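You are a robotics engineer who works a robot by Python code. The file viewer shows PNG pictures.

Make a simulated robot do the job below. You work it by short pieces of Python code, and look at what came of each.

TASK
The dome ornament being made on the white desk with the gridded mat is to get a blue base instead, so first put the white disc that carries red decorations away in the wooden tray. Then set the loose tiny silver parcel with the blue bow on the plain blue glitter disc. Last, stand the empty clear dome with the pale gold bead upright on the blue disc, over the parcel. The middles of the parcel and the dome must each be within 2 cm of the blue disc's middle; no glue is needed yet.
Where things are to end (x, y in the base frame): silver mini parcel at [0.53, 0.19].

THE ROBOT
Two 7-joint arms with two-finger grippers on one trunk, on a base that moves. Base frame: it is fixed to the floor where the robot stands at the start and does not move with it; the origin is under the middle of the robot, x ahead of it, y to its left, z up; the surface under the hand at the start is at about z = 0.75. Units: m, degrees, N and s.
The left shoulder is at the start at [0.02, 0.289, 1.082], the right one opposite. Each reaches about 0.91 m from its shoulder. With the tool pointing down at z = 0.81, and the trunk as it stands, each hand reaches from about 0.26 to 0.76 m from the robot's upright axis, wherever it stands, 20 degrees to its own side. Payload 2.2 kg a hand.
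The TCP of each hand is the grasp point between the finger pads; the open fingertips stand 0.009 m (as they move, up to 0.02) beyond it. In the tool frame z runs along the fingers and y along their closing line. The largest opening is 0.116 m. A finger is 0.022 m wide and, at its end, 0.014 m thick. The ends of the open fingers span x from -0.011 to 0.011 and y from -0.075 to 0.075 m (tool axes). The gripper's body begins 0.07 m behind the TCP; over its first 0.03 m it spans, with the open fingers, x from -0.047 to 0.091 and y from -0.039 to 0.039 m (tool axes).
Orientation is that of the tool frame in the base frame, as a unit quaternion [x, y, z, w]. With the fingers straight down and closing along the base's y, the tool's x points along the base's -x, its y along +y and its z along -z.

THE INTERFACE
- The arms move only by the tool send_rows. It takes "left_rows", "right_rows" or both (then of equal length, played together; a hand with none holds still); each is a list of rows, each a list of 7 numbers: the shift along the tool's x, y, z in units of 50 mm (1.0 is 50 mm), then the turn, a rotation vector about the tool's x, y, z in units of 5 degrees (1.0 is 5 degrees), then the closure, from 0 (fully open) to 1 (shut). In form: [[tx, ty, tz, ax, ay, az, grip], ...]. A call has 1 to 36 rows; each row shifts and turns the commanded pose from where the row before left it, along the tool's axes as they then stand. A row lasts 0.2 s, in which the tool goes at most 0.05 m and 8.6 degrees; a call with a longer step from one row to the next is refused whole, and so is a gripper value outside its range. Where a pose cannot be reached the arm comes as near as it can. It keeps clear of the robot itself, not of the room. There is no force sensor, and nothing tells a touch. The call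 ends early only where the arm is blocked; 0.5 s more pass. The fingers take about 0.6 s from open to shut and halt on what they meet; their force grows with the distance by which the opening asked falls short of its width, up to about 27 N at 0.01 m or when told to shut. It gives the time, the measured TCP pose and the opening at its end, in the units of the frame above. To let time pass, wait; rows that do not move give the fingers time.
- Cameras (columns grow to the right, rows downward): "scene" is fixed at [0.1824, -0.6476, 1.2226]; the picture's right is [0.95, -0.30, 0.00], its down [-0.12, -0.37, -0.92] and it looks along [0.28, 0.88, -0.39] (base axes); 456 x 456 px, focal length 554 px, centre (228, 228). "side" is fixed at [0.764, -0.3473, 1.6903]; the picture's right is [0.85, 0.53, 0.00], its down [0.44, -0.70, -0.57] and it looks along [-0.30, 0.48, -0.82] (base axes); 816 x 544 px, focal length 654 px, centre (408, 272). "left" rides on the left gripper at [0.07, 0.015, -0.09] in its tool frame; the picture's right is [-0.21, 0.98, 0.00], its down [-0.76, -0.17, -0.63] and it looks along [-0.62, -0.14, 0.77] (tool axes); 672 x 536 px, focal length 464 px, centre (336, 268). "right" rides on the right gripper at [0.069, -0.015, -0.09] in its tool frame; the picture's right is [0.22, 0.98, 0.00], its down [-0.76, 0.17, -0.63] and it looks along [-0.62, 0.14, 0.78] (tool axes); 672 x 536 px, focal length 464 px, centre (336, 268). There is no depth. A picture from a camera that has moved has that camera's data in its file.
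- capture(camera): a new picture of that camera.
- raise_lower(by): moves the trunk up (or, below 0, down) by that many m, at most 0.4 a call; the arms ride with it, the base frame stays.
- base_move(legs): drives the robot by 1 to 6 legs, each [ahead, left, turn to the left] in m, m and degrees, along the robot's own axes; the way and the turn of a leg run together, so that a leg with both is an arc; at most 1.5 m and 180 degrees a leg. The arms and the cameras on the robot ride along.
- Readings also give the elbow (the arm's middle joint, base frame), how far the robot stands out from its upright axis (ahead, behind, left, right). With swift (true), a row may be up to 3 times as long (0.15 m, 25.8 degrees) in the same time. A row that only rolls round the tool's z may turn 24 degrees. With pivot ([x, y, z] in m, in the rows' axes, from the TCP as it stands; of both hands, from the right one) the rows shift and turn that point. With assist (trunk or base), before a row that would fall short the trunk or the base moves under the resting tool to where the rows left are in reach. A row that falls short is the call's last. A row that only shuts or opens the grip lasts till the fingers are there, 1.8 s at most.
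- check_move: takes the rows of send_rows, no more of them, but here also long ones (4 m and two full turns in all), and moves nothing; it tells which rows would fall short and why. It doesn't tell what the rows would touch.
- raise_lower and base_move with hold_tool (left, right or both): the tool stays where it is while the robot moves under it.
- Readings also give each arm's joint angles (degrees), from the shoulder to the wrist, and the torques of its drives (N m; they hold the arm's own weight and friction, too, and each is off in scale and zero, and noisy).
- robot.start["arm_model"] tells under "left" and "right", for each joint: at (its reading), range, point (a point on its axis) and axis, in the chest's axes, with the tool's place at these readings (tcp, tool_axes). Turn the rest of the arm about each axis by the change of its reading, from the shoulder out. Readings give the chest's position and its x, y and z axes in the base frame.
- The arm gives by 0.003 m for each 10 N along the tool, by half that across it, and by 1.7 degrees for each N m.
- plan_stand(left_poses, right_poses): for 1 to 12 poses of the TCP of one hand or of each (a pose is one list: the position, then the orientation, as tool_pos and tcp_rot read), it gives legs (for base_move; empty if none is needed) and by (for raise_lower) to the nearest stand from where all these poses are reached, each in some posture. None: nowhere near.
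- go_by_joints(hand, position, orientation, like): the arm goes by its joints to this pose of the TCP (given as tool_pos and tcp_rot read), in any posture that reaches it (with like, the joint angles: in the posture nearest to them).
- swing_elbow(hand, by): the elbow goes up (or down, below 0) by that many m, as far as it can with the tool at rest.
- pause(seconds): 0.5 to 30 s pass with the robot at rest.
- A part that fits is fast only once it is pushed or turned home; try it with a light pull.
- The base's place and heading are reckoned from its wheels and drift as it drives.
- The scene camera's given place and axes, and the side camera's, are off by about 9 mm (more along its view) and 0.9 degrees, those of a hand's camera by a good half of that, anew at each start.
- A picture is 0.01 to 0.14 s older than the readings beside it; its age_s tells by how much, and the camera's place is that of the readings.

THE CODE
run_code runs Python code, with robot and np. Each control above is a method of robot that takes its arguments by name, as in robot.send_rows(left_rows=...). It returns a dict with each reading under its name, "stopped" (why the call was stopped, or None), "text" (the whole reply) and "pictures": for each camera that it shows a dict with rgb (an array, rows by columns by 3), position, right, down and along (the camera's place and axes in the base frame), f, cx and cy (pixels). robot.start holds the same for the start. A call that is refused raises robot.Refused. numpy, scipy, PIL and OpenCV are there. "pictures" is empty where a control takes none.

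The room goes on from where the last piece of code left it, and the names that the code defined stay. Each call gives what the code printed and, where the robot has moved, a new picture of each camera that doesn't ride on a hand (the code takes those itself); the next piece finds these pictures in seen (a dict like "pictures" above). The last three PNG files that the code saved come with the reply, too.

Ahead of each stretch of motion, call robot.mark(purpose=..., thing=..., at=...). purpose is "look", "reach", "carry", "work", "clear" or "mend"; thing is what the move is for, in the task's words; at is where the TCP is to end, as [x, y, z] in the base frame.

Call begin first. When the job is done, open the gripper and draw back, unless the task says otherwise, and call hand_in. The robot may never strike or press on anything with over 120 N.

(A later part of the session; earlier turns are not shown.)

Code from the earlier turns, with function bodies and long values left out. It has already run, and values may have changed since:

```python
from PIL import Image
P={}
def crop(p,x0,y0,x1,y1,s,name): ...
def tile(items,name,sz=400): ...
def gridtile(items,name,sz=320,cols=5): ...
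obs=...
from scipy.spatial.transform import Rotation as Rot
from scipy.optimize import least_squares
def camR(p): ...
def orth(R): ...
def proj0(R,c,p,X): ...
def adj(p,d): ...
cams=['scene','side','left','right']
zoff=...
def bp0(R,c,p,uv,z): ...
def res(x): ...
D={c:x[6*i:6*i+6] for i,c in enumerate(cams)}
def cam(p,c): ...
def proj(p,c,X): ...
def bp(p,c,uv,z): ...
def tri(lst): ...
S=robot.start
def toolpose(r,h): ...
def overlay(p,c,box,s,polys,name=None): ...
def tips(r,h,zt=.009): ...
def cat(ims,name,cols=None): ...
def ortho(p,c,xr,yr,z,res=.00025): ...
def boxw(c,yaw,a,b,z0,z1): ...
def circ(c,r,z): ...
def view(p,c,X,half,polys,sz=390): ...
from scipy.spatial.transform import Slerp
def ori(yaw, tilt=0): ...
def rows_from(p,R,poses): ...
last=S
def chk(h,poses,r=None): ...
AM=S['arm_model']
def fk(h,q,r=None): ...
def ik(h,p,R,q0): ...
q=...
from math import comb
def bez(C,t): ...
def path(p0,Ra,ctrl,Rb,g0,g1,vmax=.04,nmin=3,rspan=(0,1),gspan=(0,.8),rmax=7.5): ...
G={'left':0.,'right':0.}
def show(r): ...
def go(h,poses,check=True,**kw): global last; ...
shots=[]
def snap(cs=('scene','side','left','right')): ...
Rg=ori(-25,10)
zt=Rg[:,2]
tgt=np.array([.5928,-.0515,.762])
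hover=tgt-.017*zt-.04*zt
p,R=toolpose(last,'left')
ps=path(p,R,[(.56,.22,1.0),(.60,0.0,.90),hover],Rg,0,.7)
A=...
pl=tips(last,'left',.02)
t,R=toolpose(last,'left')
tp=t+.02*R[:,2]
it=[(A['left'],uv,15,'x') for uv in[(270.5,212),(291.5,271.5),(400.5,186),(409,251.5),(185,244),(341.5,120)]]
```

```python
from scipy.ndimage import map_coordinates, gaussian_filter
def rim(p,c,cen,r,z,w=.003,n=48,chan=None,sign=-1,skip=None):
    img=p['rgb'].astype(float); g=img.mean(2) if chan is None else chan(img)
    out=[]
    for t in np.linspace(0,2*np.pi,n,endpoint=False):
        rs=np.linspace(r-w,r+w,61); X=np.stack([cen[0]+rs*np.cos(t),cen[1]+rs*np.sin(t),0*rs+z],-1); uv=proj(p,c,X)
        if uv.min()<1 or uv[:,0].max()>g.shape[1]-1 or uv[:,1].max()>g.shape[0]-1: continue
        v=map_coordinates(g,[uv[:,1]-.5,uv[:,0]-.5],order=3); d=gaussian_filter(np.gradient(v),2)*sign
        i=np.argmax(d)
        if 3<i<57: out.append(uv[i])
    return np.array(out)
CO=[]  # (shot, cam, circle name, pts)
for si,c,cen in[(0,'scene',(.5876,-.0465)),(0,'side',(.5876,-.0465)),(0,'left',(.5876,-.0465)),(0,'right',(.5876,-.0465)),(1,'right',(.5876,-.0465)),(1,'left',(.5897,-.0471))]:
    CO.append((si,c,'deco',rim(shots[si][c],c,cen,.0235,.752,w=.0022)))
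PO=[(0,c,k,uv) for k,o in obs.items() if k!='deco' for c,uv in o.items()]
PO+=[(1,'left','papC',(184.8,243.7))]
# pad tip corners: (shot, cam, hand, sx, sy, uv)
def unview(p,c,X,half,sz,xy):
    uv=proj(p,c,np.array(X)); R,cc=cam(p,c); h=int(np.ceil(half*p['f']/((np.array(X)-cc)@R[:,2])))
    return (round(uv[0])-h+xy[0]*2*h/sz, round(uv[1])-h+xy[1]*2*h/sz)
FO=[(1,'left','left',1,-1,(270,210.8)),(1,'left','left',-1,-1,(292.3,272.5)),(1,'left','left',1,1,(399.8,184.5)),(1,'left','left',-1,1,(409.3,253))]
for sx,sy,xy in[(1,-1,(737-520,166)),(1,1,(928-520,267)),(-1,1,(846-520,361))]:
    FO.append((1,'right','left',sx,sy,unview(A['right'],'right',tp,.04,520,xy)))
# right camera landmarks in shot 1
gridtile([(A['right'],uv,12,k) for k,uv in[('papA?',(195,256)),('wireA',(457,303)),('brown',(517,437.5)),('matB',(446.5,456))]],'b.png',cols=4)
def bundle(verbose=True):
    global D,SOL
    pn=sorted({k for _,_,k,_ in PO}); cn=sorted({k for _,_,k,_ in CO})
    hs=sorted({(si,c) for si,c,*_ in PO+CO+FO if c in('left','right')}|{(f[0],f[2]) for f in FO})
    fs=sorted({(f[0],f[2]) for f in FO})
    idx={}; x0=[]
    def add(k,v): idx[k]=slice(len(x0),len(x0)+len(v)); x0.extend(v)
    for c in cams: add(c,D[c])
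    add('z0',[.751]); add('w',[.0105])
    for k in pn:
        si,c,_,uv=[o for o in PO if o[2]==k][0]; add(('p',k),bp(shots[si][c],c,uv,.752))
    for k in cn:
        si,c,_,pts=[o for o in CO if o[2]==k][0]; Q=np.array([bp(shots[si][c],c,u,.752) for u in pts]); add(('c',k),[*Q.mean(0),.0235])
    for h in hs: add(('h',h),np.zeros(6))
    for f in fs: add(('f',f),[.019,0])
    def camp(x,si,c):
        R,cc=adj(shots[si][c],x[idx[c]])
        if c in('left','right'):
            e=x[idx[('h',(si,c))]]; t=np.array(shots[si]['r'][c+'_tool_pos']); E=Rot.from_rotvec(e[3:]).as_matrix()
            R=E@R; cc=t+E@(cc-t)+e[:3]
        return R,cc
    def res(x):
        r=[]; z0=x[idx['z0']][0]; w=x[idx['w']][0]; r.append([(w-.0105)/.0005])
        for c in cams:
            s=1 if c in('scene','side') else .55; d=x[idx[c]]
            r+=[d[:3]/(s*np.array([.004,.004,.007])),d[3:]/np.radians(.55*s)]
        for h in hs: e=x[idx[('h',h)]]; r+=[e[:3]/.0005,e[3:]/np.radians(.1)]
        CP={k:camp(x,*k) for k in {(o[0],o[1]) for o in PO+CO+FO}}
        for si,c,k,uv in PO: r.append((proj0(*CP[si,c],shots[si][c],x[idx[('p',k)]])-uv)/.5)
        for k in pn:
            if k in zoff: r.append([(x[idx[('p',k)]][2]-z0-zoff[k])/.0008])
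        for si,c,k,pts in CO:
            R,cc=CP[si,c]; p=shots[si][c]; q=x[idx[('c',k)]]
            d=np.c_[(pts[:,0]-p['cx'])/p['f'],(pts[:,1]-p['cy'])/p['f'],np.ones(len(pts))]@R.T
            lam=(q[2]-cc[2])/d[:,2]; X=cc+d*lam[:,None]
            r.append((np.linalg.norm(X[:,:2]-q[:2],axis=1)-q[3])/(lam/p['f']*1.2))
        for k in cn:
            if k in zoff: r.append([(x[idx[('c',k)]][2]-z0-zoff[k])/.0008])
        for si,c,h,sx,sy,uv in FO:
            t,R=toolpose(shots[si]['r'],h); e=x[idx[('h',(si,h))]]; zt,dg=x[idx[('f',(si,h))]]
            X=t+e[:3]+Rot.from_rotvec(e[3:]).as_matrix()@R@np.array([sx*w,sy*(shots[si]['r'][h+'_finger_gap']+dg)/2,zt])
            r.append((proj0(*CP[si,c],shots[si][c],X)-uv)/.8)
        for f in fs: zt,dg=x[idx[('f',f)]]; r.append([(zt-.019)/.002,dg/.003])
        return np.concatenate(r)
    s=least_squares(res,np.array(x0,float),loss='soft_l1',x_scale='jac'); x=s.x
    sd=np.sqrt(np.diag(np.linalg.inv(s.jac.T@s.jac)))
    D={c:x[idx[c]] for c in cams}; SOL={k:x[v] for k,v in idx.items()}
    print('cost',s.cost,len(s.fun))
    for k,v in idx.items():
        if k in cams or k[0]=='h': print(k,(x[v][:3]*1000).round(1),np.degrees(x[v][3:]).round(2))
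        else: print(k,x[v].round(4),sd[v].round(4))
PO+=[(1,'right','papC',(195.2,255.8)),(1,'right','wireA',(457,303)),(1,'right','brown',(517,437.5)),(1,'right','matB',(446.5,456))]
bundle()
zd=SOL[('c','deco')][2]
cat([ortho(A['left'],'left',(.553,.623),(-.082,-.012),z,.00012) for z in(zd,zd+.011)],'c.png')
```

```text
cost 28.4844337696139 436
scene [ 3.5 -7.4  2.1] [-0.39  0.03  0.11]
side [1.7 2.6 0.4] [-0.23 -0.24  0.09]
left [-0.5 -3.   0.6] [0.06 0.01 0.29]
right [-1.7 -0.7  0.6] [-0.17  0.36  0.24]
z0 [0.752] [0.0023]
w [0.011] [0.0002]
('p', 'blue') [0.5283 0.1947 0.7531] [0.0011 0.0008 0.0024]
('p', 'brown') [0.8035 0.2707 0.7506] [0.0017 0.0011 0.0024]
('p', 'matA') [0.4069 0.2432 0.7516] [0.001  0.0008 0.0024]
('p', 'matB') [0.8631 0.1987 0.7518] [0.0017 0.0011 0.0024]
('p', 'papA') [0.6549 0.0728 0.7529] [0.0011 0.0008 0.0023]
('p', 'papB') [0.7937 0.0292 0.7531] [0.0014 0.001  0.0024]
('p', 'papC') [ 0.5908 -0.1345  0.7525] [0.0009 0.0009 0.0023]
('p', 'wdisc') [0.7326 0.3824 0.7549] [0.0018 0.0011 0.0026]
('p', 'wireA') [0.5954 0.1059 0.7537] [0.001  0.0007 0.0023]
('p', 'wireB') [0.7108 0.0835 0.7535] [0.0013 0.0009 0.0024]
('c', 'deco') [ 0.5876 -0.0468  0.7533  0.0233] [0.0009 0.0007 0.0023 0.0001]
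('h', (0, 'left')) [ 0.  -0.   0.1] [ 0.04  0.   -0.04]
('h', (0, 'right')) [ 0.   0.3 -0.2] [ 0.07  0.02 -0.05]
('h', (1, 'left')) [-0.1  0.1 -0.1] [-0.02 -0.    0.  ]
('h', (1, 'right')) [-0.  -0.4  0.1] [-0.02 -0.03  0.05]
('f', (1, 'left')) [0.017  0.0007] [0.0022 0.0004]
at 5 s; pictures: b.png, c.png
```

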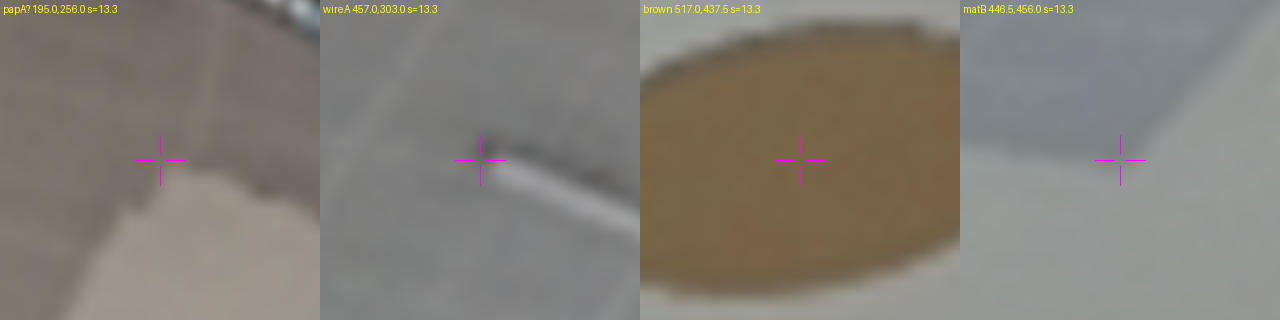

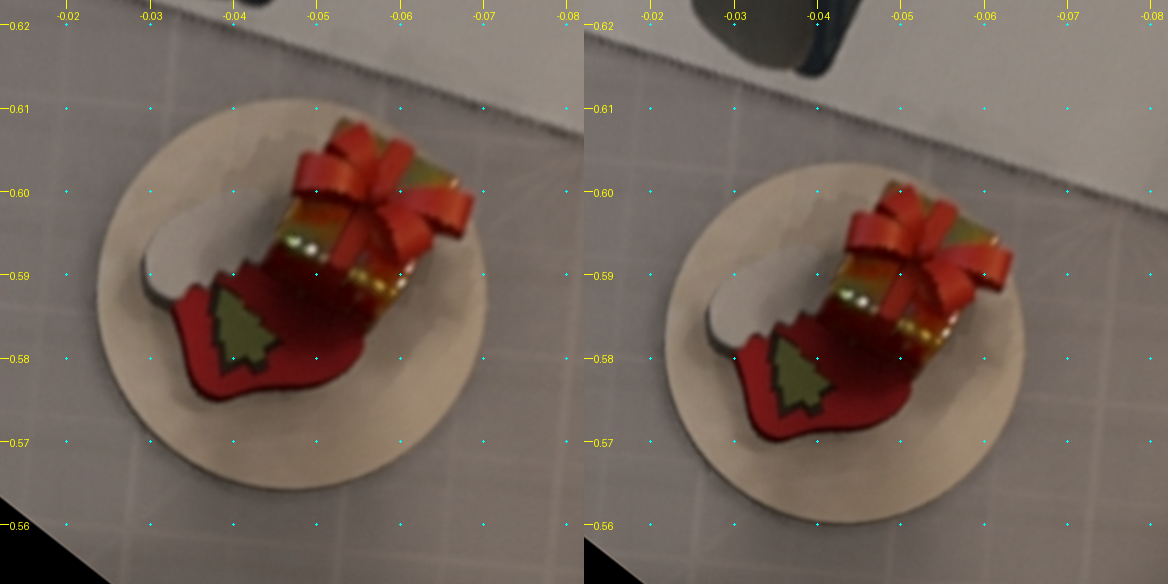

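```python
views=[(A['left'],'left'),(P['right'],'right'),(P['side'],'side'),(P['left'],'left'),(P['scene'],'scene')]
cat([ortho(p,c,(.570,.610),(-.067,-.027),z,.000128) for z in(.756,.762,.765) for p,c in views],'a.png',5)
b=boxw((.5928,-.0524),-28,.0142,.0142,.7533,.763)
cat([view(p,c,(.591,-.05,.758),.02,q,312) for q in([],b) for p,c in views],'b.png',5)
```

```text
at 5 s; pictures: a.png, b.png
```

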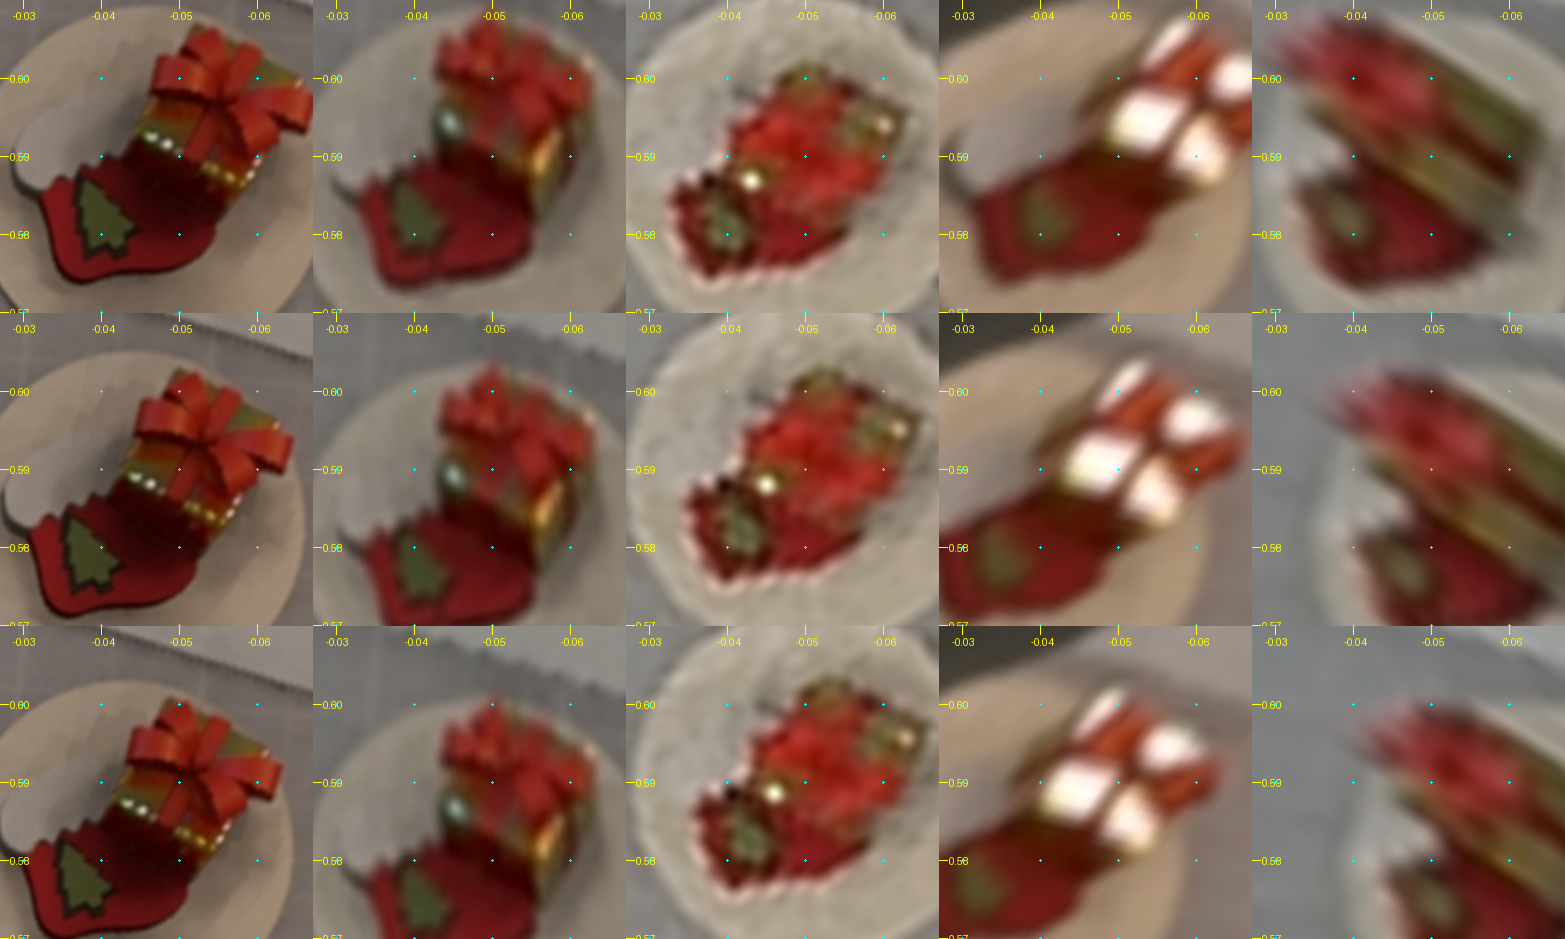

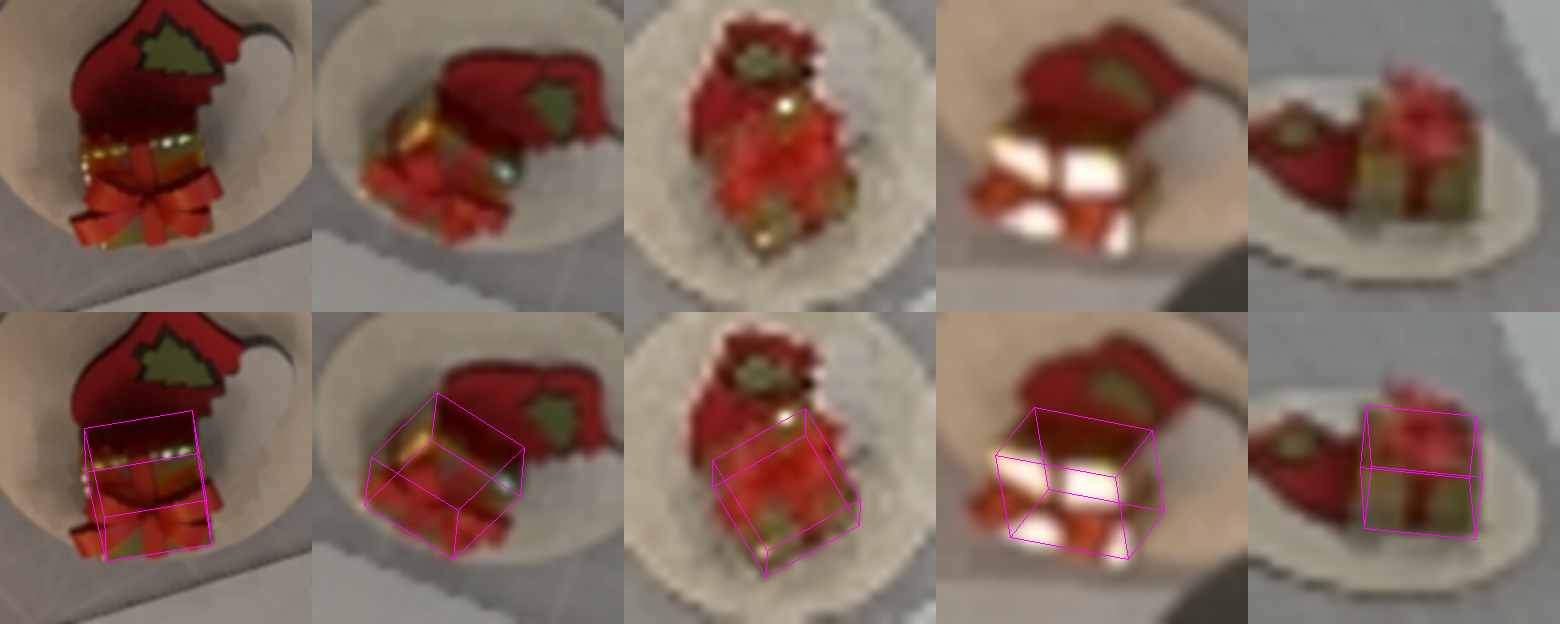

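```python
Rg=ori(-28.5,10); zt=Rg[:,2]; hd=np.array([np.cos(np.radians(-28.5)),np.sin(np.radians(-28.5)),0])
tipT=np.array([.5927,-.0526,.7588])+.002*hd
T=tipT-.0175*zt; print(T)
p,R=toolpose(last,'left')
ps=path(p,R,[T-.02*zt,T],Rg,.7,.75,vmax=.016,nmin=4,rspan=(0,.6))
if go('left',ps):
    B=snap(); t,R=toolpose(last,'left'); tp=t+.0175*R[:,2]; print(tp,tp-tipT)
    cat([view(B[c],c,tp,.035,q,520) for q in([],tips(last,'left',.0175)+b) for c in('scene','right','left')],'a.png',3)
```

```text
[ 0.59178705 -0.05210431  0.77603414]
stopped None t 6.2
left [ 0.5894 -0.0528  0.7754] z [ 0.153 -0.076 -0.985] y [0.48  0.877 0.007] gap 0.0278 [109.0, -18.0, 31.4, 61.6, -36.2, -43.3, 22.3]
right [ 0.3962 -0.0549  0.9784] z [ 0.  0. -1.] y [-0.002  1.     0.   ] gap 0.1141 [153.1, -3.4, 37.7, 110.1, -18.7, -47.6, 48.4]
chest [0.0046, 0.0, 1.0807] base [0.0012, -0.0011, -0.2]
[ 0.59208253 -0.05413465  0.7581584 ] [-0.00237511 -0.00058033 -0.0006416 ]
at 6 s; pictures: scene, side, a.png
```

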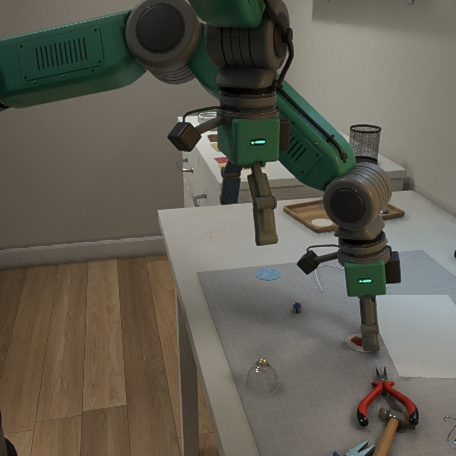

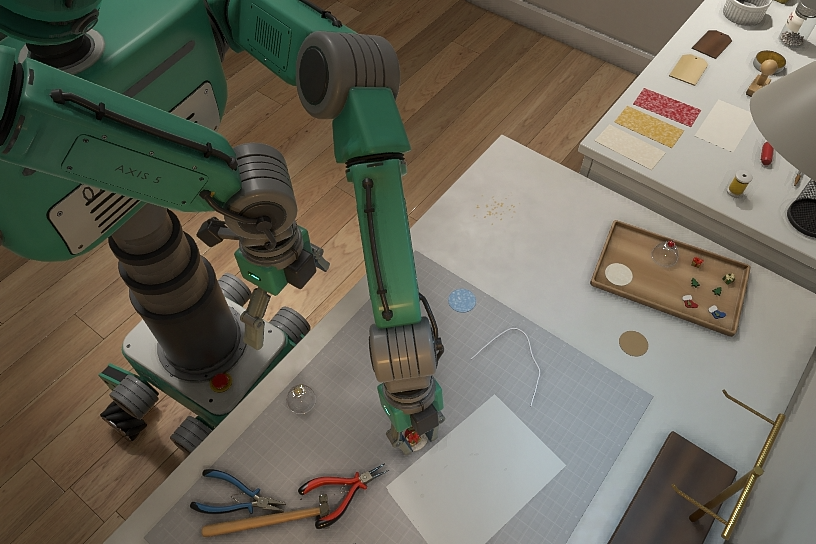

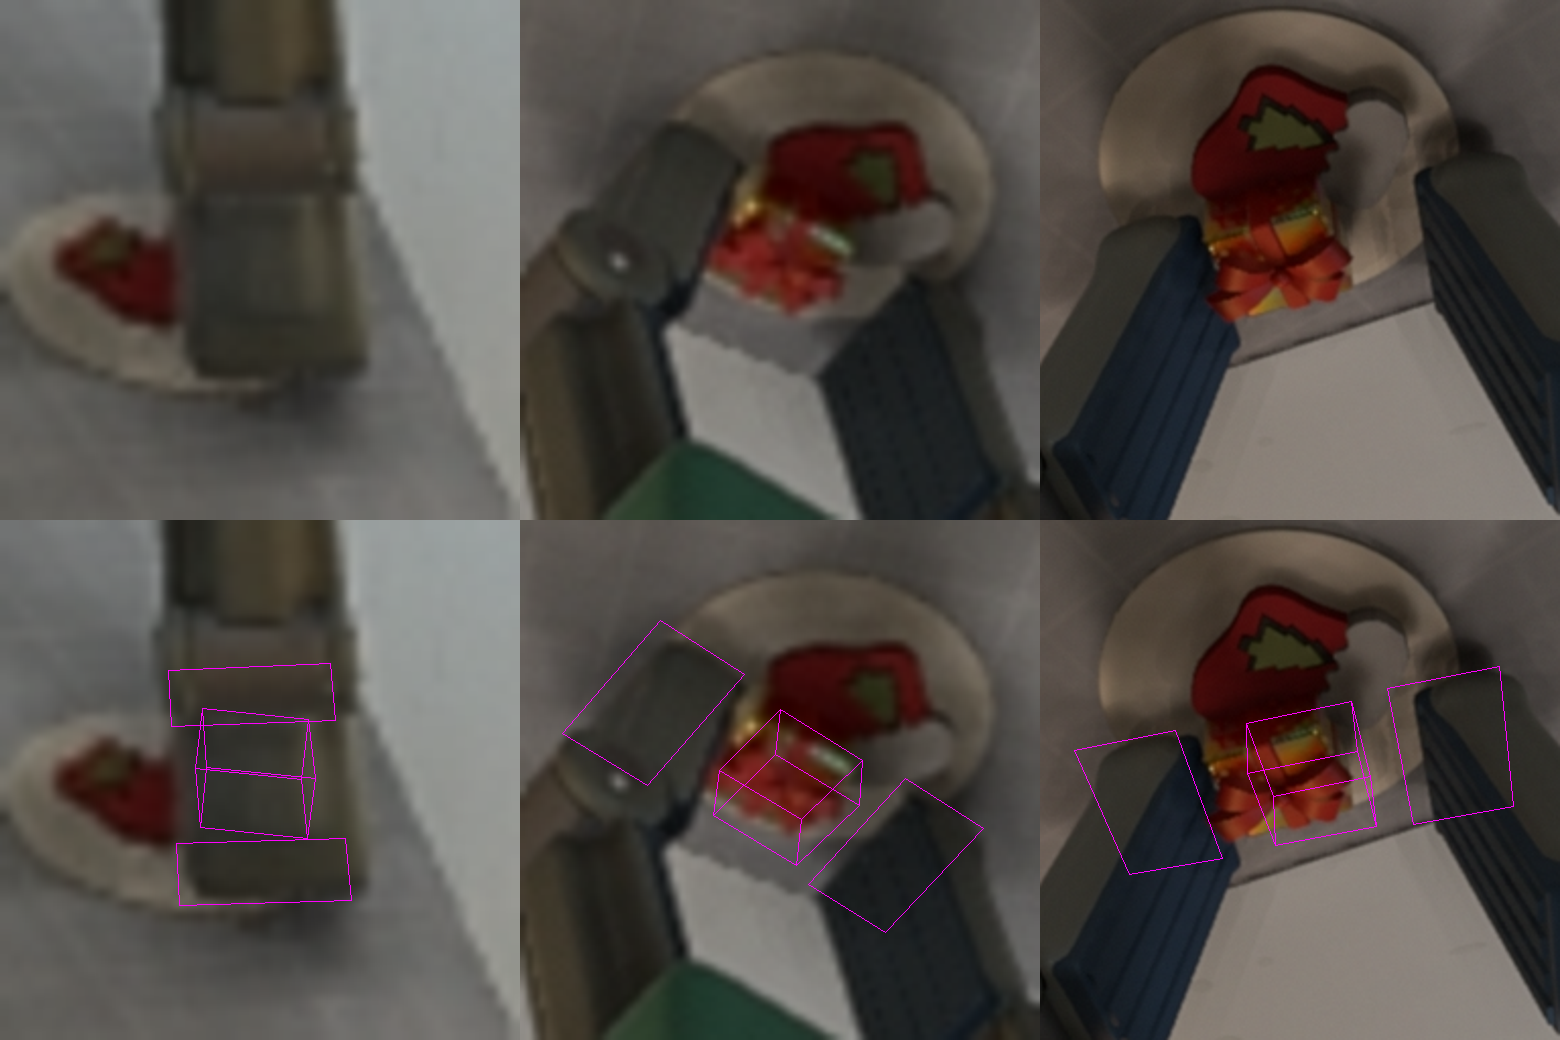

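```python
r=robot.capture(camera='left'); print(r.keys()); print(r['text'])
print(B['left']['position'],r['pictures']['left']['position'])
for sh in(shots[0],A,B):
    t,R=toolpose(sh['r'],'left'); print(R.T@(sh['left']['position']-t), np.degrees(Rot.from_matrix(R.T@orth(camR(sh['left']))).as_rotvec()))
print(last['left_joint torques'],A['r']['left_joint torques'])
cat([ortho(p,c,(.553,.623),(-.082,-.012),.7533,.00018) for p,c in[(A['left'],'left'),(A['right'],'right'),(A['side'],'side'),(A['scene'],'scene'),(B['left'],'left'),(B['right'],'right'),(B['side'],'side'),(B['scene'],'scene')]],'a.png',4)
cat([overlay(sh['left'],'left',(170,100,520,400),2.2,tips(sh['r'],'left',.017)) for sh in(A,B)],'b.png')
```

```text
dict_keys(['stopped', 'text', 'taken', 'pictures'])
taken
[0.5244 0.001  0.8526] [0.5244 0.001  0.8526]
[ 0.07048189  0.01541811 -0.09089024] [-28.1480268  -34.93000952  97.89225277]
[ 0.06975986  0.01390268 -0.09095102] [-28.08815048 -34.79769022  97.97972638]
[ 0.06843506  0.01652503 -0.09012683] [-28.16399924 -34.87600122  97.87394174]
[25.89, 5.58, 1.78, -6.09, 0.13, 0.26, 0.05] [25.55, 7.34, 1.78, -6.49, 0.12, 0.19, 0.0]
at 6 s; pictures: a.png, b.png
```

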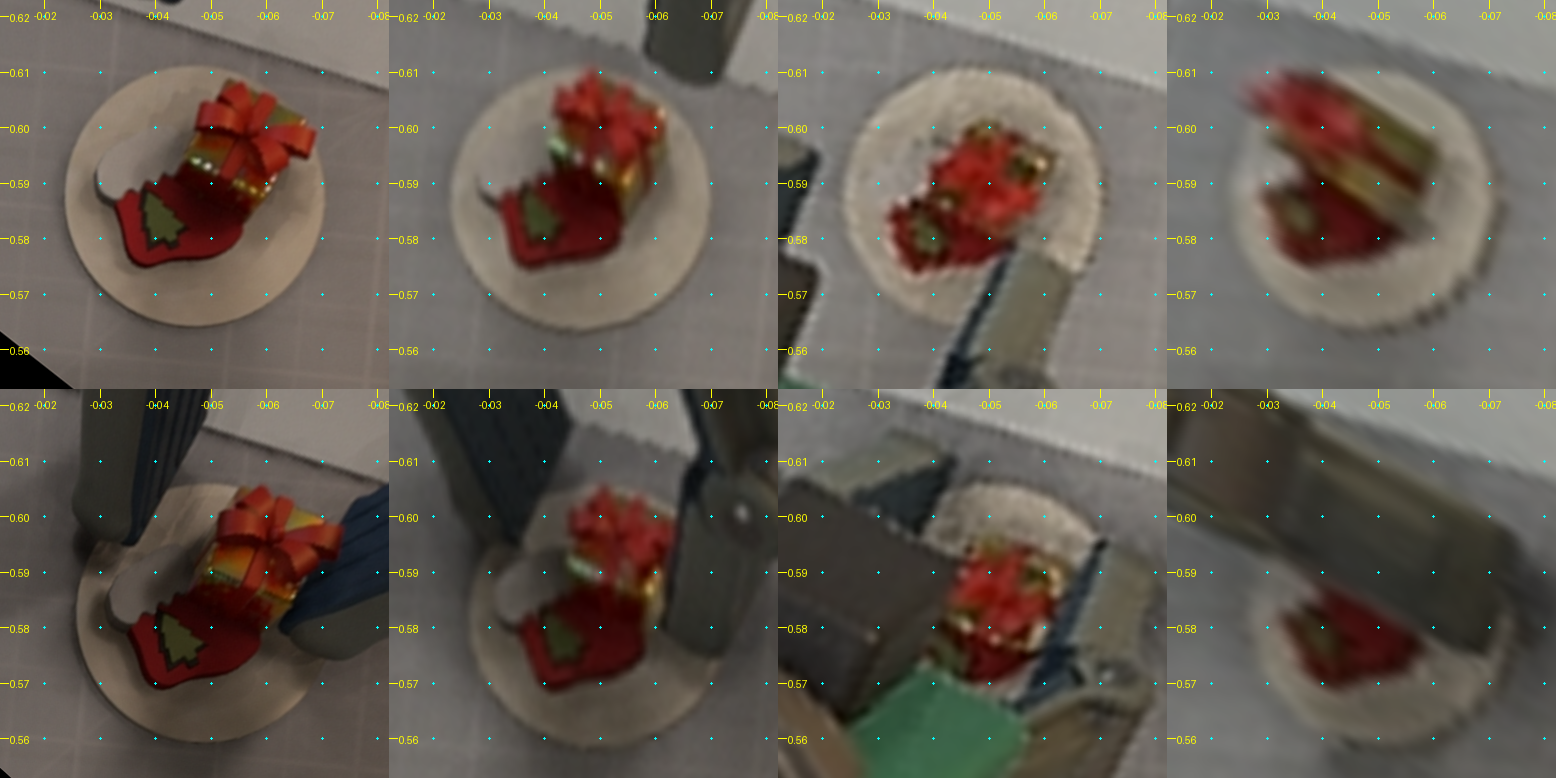

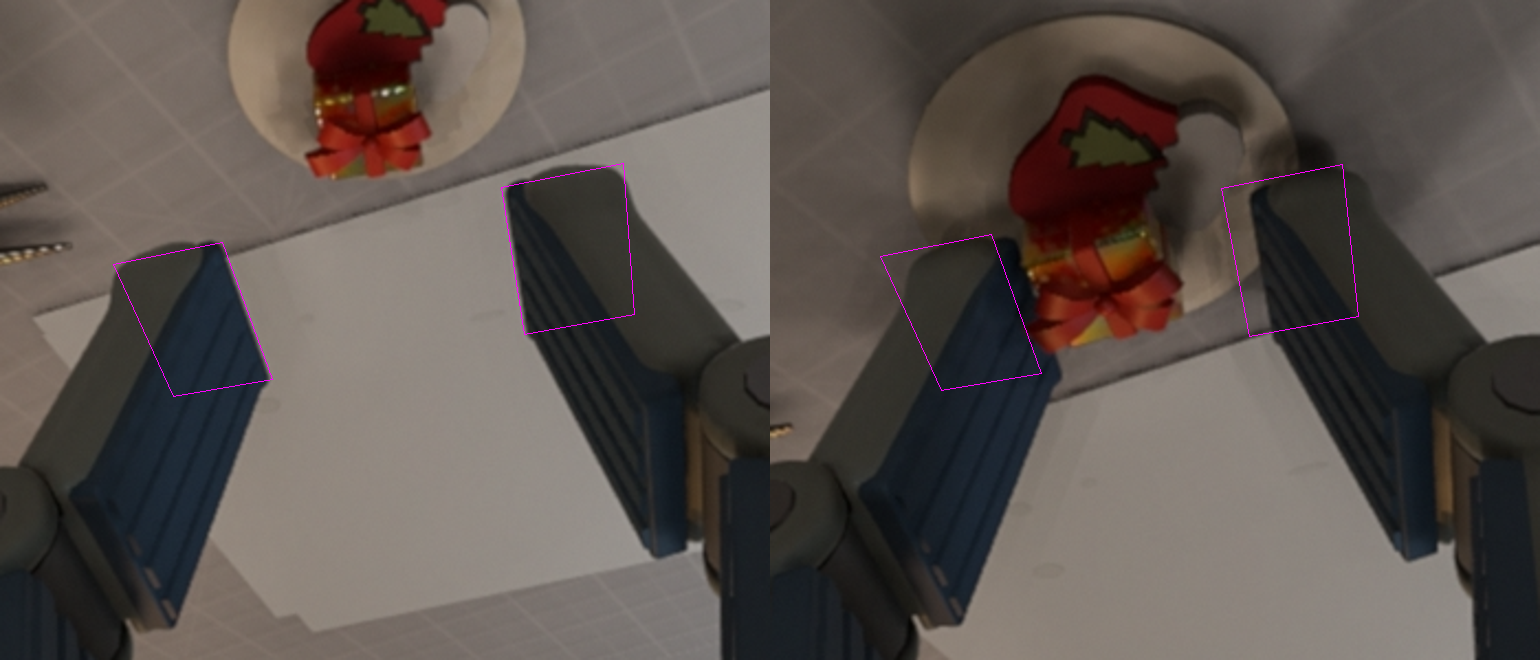

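```python
REL={}
for h in('left','right'):
    t,R=toolpose(S,h); REL[h]=(R.T@(P[h]['position']-t),R.T@orth(camR(P[h])))
    print(h,REL[h][0],[sh[h]['position'] for sh in shots])
def settled(sh):
    r=dict(sh['r'])
    for h in('left','right'):
        if h in sh:
            R=orth(camR(sh[h]))@REL[h][1].T; r[h+'_tool_pos']=list(sh[h]['position']-R@REL[h][0]); r[h+'_tcp_rot']=list(Rot.from_matrix(R).as_quat())
    return r
for sh in shots: sh['raw']=sh['r']; sh['r']=settled(sh); print(np.round(sh['r']['left_tool_pos'],4),np.round(sh['r']['right_tool_pos'],4))
_snap=snap
def snap(cs=('scene','side','left','right')):
    o=_snap(cs); o['raw']=o['r']; o['r']=settled(o); return o
bundle()
cat([overlay(sh['left'],'left',(170,100,520,400),2.2,tips(sh['r'],'left',.017)) for sh in(A,B)],'b.png')
t,R=toolpose(B['r'],'left'); print('tip',t+.017*R[:,2],R[:,2],R[:,1])
cat([ortho(B[c],c,(.563,.613),(-.077,-.027),z,.00013) for z in(.7535,.756,.763) for c in('left','right','side')],'a.png',3)
```

```text
left [ 0.07048189  0.01541811 -0.09089024] [array([0.3459, 0.3428, 1.162 ]), array([5.132e-01, 8.000e-04, 8.985e-01]), array([0.5244, 0.001 , 0.8526])]
right [ 0.07044872 -0.01585895 -0.09164105] [array([ 0.3269, -0.0694,  1.0696]), array([ 0.3269, -0.0699,  1.0691]), array([ 0.3269, -0.07  ,  1.0691])]
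[0.4162 0.3272 1.071 ] [ 0.3975 -0.0534  0.9781]
[ 0.5838 -0.0491  0.8211] [ 0.3974 -0.0539  0.9775]
[ 0.5919 -0.0528  0.775 ] [ 0.3974 -0.054   0.9776]
cost 29.011983078329358 436
scene [ 3.2 -7.1  1.4] [-0.39  0.08  0.13]
side [1.2 3.  0. ] [-0.26 -0.25  0.16]
left [-1.7 -2.4  1.2] [ 0.07 -0.03  0.34]
right [-2.7 -0.8  0.4] [-0.16  0.31  0.29]
z0 [0.752] [0.0023]
w [0.011] [0.0002]
('p', 'blue') [0.5285 0.1932 0.7532] [0.0011 0.0008 0.0024]
('p', 'brown') [0.8035 0.2689 0.7506] [0.0017 0.0011 0.0024]
('p', 'matA') [0.4071 0.2418 0.7517] [0.001  0.0008 0.0024]
('p', 'matB') [0.8631 0.1969 0.7518] [0.0017 0.0011 0.0024]
('p', 'papA') [0.6548 0.0712 0.753 ] [0.0011 0.0008 0.0023]
('p', 'papB') [0.7936 0.0275 0.7532] [0.0014 0.001  0.0024]
('p', 'papC') [ 0.5906 -0.1359  0.7527] [0.0009 0.0009 0.0023]
('p', 'wdisc') [0.7328 0.3806 0.7549] [0.0018 0.0011 0.0027]
('p', 'wireA') [0.5954 0.1044 0.7538] [0.001  0.0007 0.0023]
('p', 'wireB') [0.7108 0.0818 0.7535] [0.0013 0.0009 0.0024]
('c', 'deco') [ 0.5875 -0.0483  0.7535  0.0233] [0.0009 0.0007 0.0023 0.0001]
('h', (0, 'left')) [-0.  -0.   0.1] [ 0.04  0.01 -0.04]
('h', (0, 'right')) [ 0.   0.3 -0.2] [ 0.07  0.02 -0.05]
('h', (1, 'left')) [-0.1  0.1 -0.1] [-0.02 -0.    0.  ]
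('h', (1, 'right')) [-0.  -0.4  0.1] [-0.02 -0.03  0.05]
('f', (1, 'left')) [0.0169 0.0007] [0.0022 0.0004]
tip [ 0.59445718 -0.05404843  0.75822109] [ 0.15329002 -0.0755868  -0.98528615] [0.47928332 0.87763039 0.00723859]
at 6 s; pictures: b.png, a.png
```

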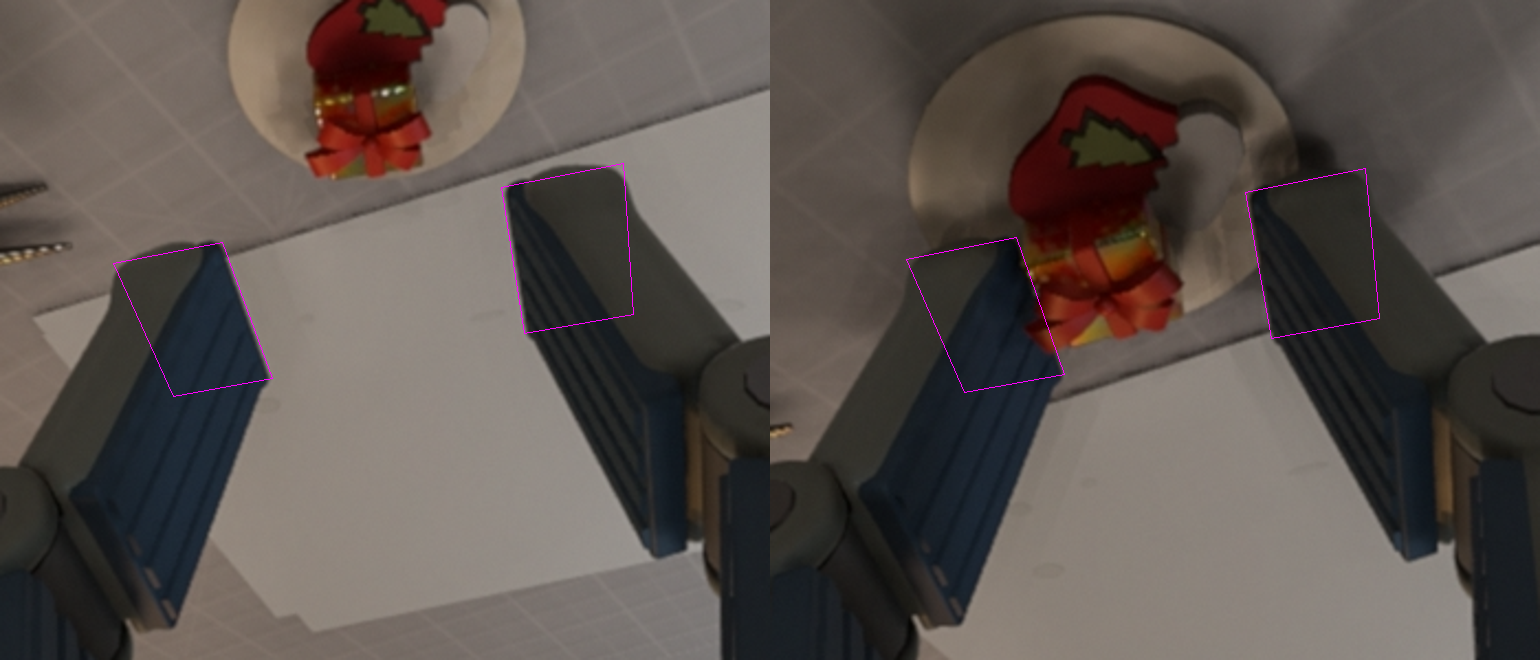

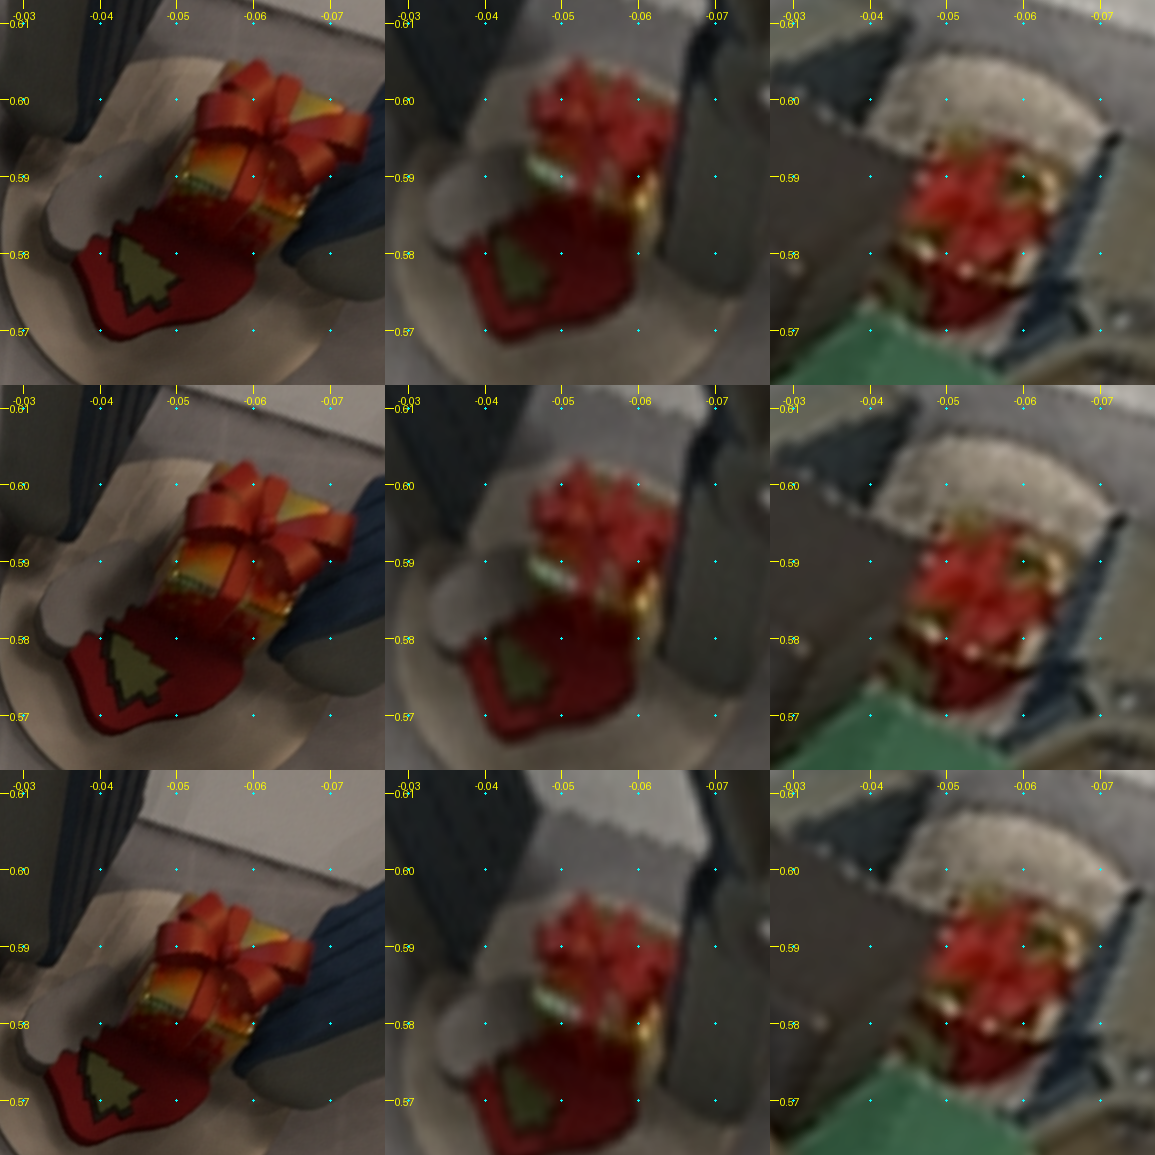

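```python
t,R=toolpose(B['r'],'left'); g=B['r']['left_finger_gap']
it=[]
for c in('left','right','side','scene'):
    for sx,sy in[(1,-1),(-1,-1),(1,1),(-1,1)]:
        uv=proj(B[c],c,t+R@np.array([sx*.011,sy*(g+.0007)/2,.0169])); it.append((B[c],uv,16 if c=='left' else 9,f'{c} {sx} {sy}'))
Bb={c:{**B[c],'rgb':(255*(B[c]['rgb']/255.)**.6).astype(np.uint8)} for c in cams}
gridtile([(Bb[l.split()[0]],uv,h,l) for p,uv,h,l in it],'a.png',cols=4,sz=360)
Q=[]
for c in cams:
    Q.append(view(Bb[c],c,(.585,-.052,.757),.033,[circ((.582,-.0508),.0233,.7535)],700))
cat(Q,'b.png',2)
```

```text
at 6 s; pictures: a.png, b.png
```

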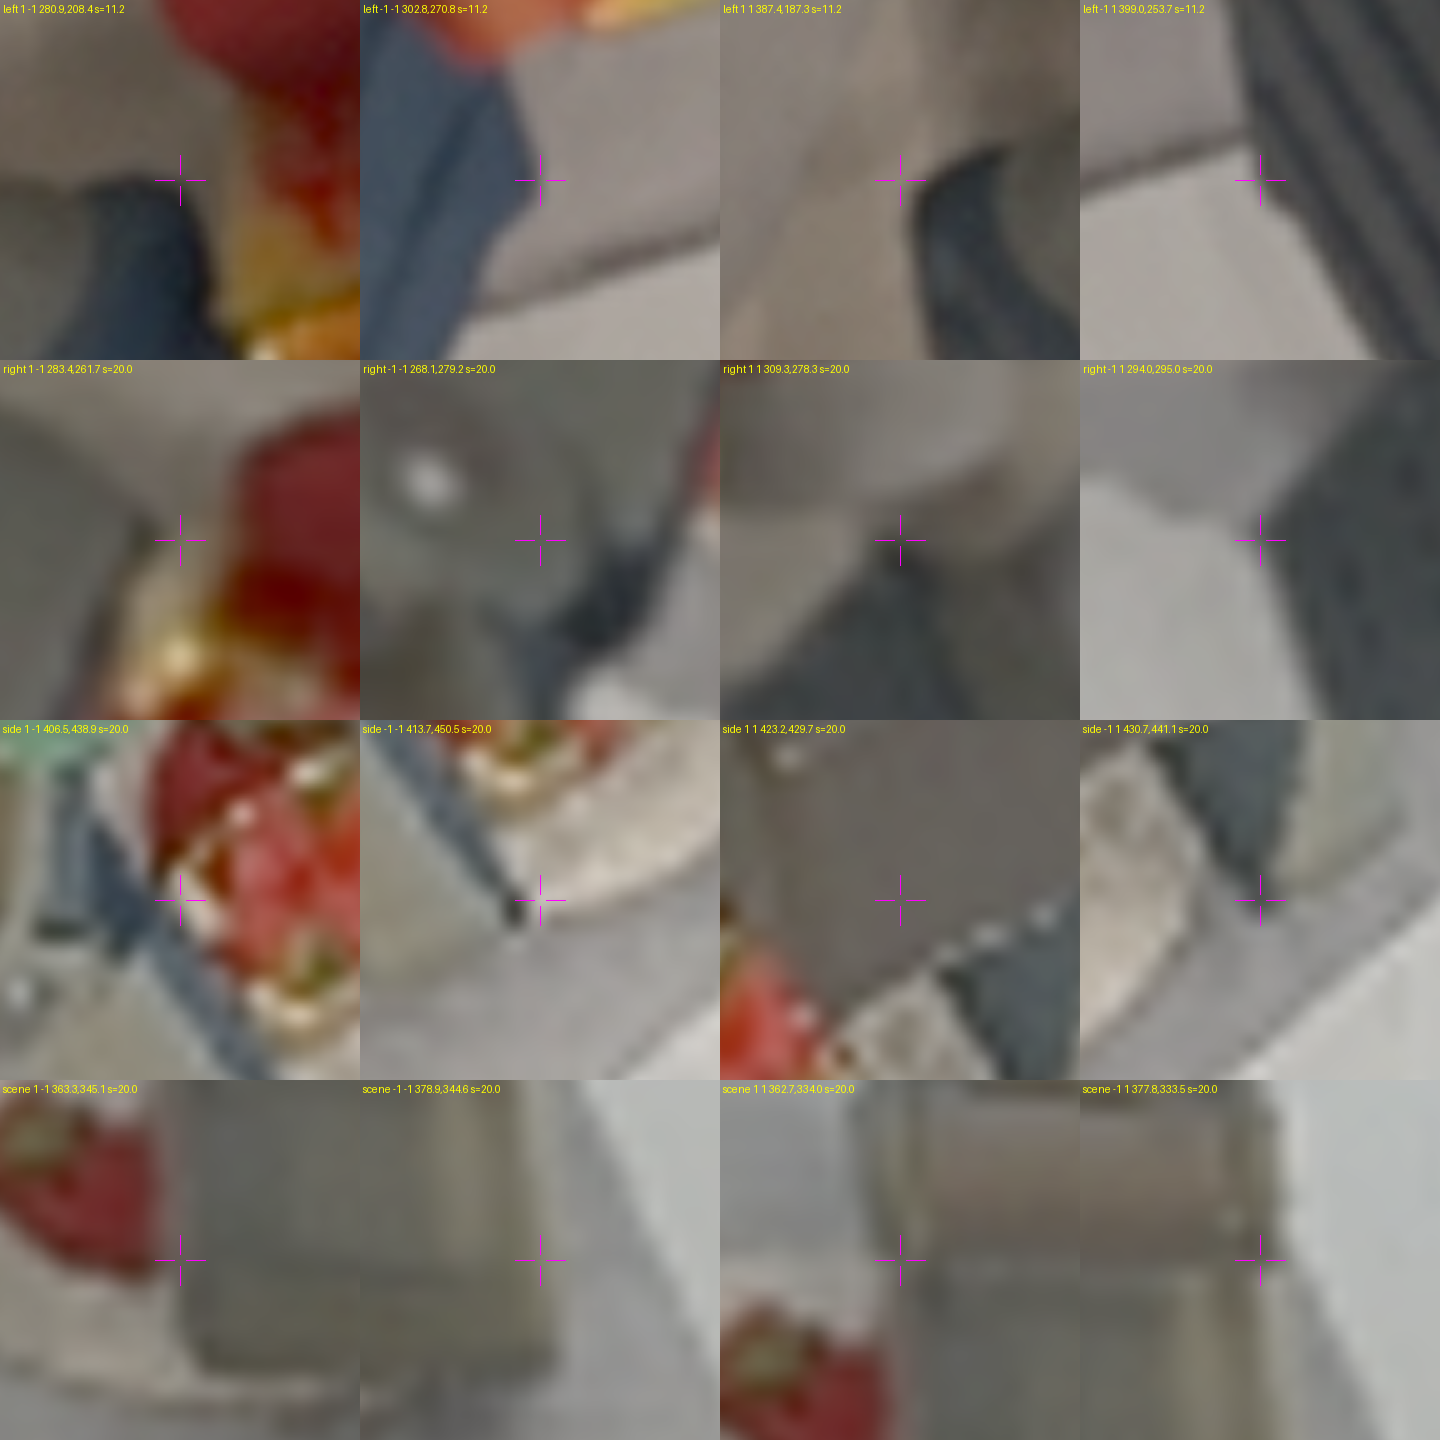

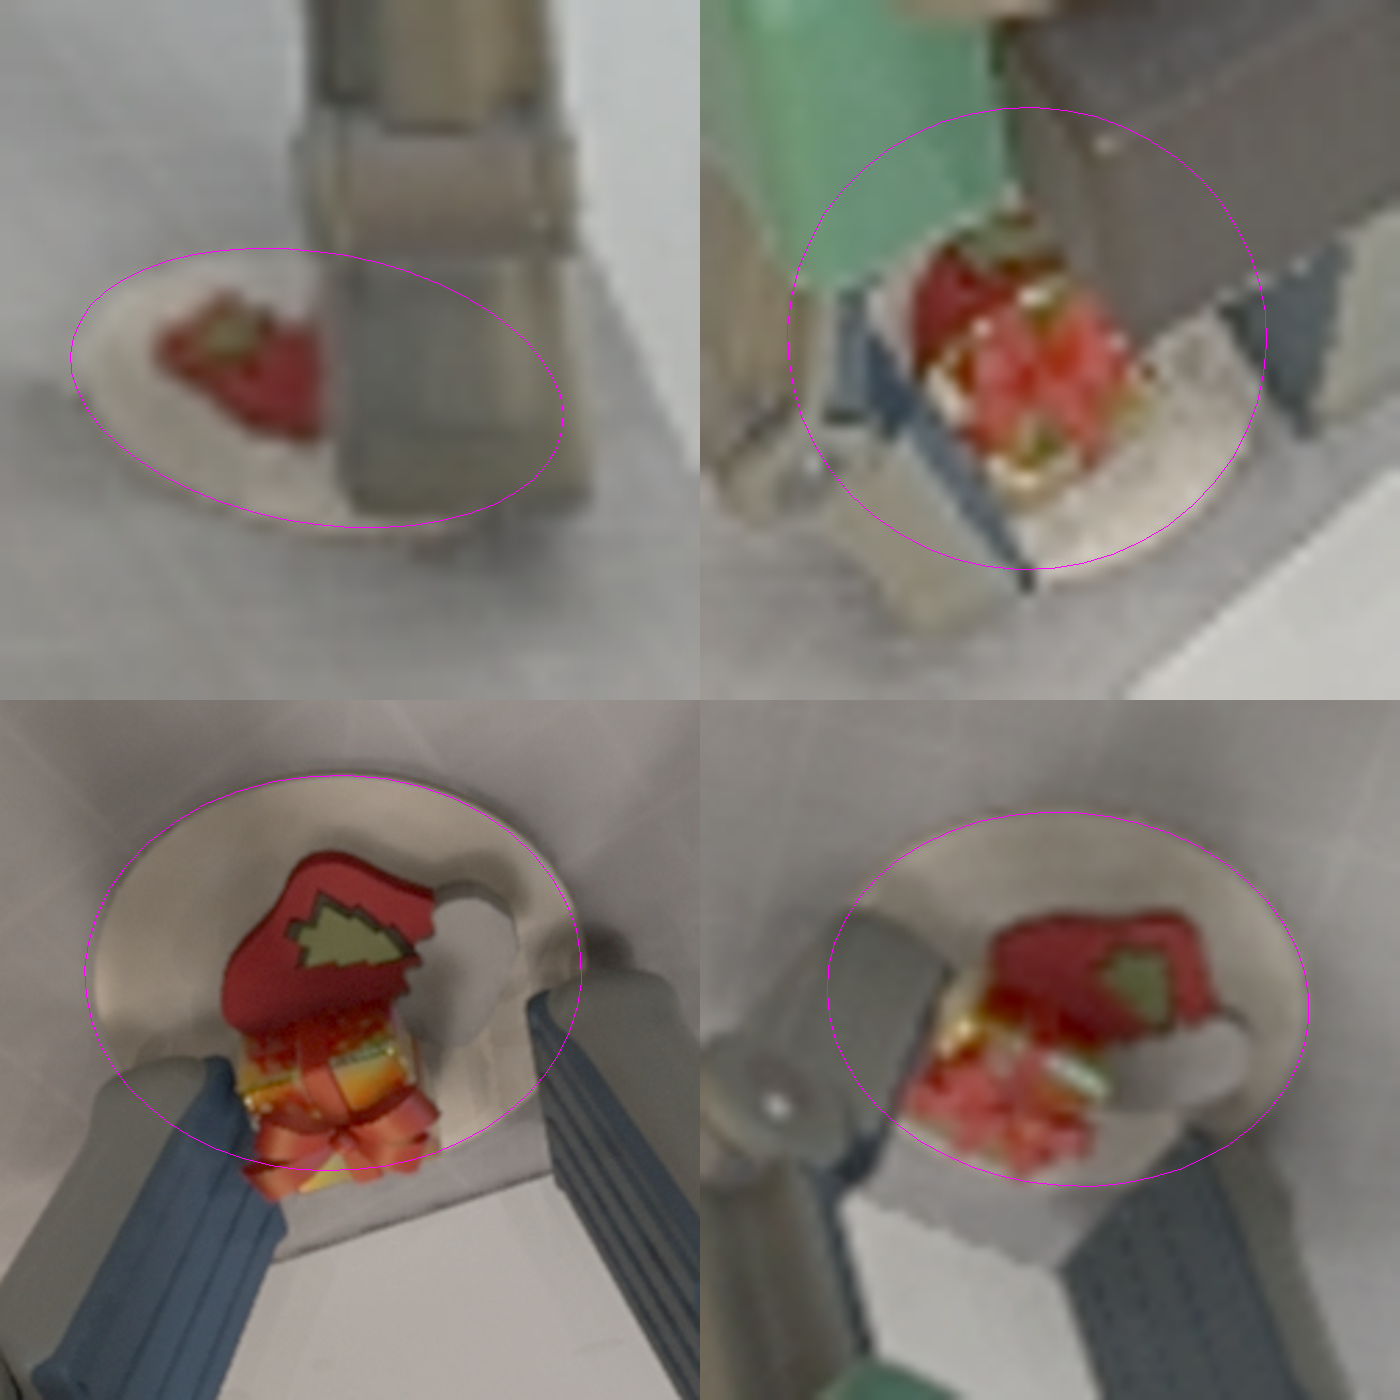

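```python
def rel(h,steps,**kw):
    # steps: (world shift of TCP from now, orientation, grip)
    p,R=toolpose(last,h); return go(h,[(p+np.array(d),Q,g) for d,Q,g in steps],**kw)
t,R=toolpose(B['r'],'left'); tip=t+.017*R[:,2]
Rg=ori(-26,10); hd=np.array([np.cos(np.radians(-26)),np.sin(np.radians(-26)),0])
tipT=np.array([.5875,-.0555,.7597])+.003*hd
d=tipT-.017*Rg[:,2]-t; print(d)
Rm=Slerp([0,1],Rot.from_matrix([R,Rg]))(.4).as_matrix()
rel('left',[(d*[.3,.3,1],Rm,.75),(d*[.8,.8,1],Rg,.75),(d,Rg,.78),(d,Rg,.84),(d,Rg,.88),(d,Rg,.92),(d,Rg,.92)])
C=snap(); t,R=toolpose(C['r'],'left'); tp=t+.017*R[:,2]; print(tp)
def bright(sh): return {c:{**sh[c],'rgb':(255*(sh[c]['rgb']/255.)**.7).astype(np.uint8)} for c in cams if c in sh}
cat([view(bright(C)[c],c,tp,.035,[],520) for c in('scene','side','right','left')],'a.png',2)
```

```text
[-0.00430813 -0.00275757  0.00147078]
stopped None t 8.5
left [ 0.5856 -0.0555  0.778 ] z [ 0.157 -0.081 -0.984] y [ 0.433  0.901 -0.005] gap 0.0145 [109.4, -17.4, 32.9, 63.1, -38.6, -42.9, 27.3]
right [ 0.396  -0.0551  0.9784] z [ 0.  0. -1.] y [-0.002  1.     0.   ] gap 0.1141 [153.0, -3.4, 37.6, 110.0, -18.7, -47.7, 48.3]
chest [0.005, 0.0001, 1.0792] base [0.0012, -0.0011, -0.2]
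[ 0.58958537 -0.05647445  0.76249977]
at 9 s; pictures: scene, side, a.png
```

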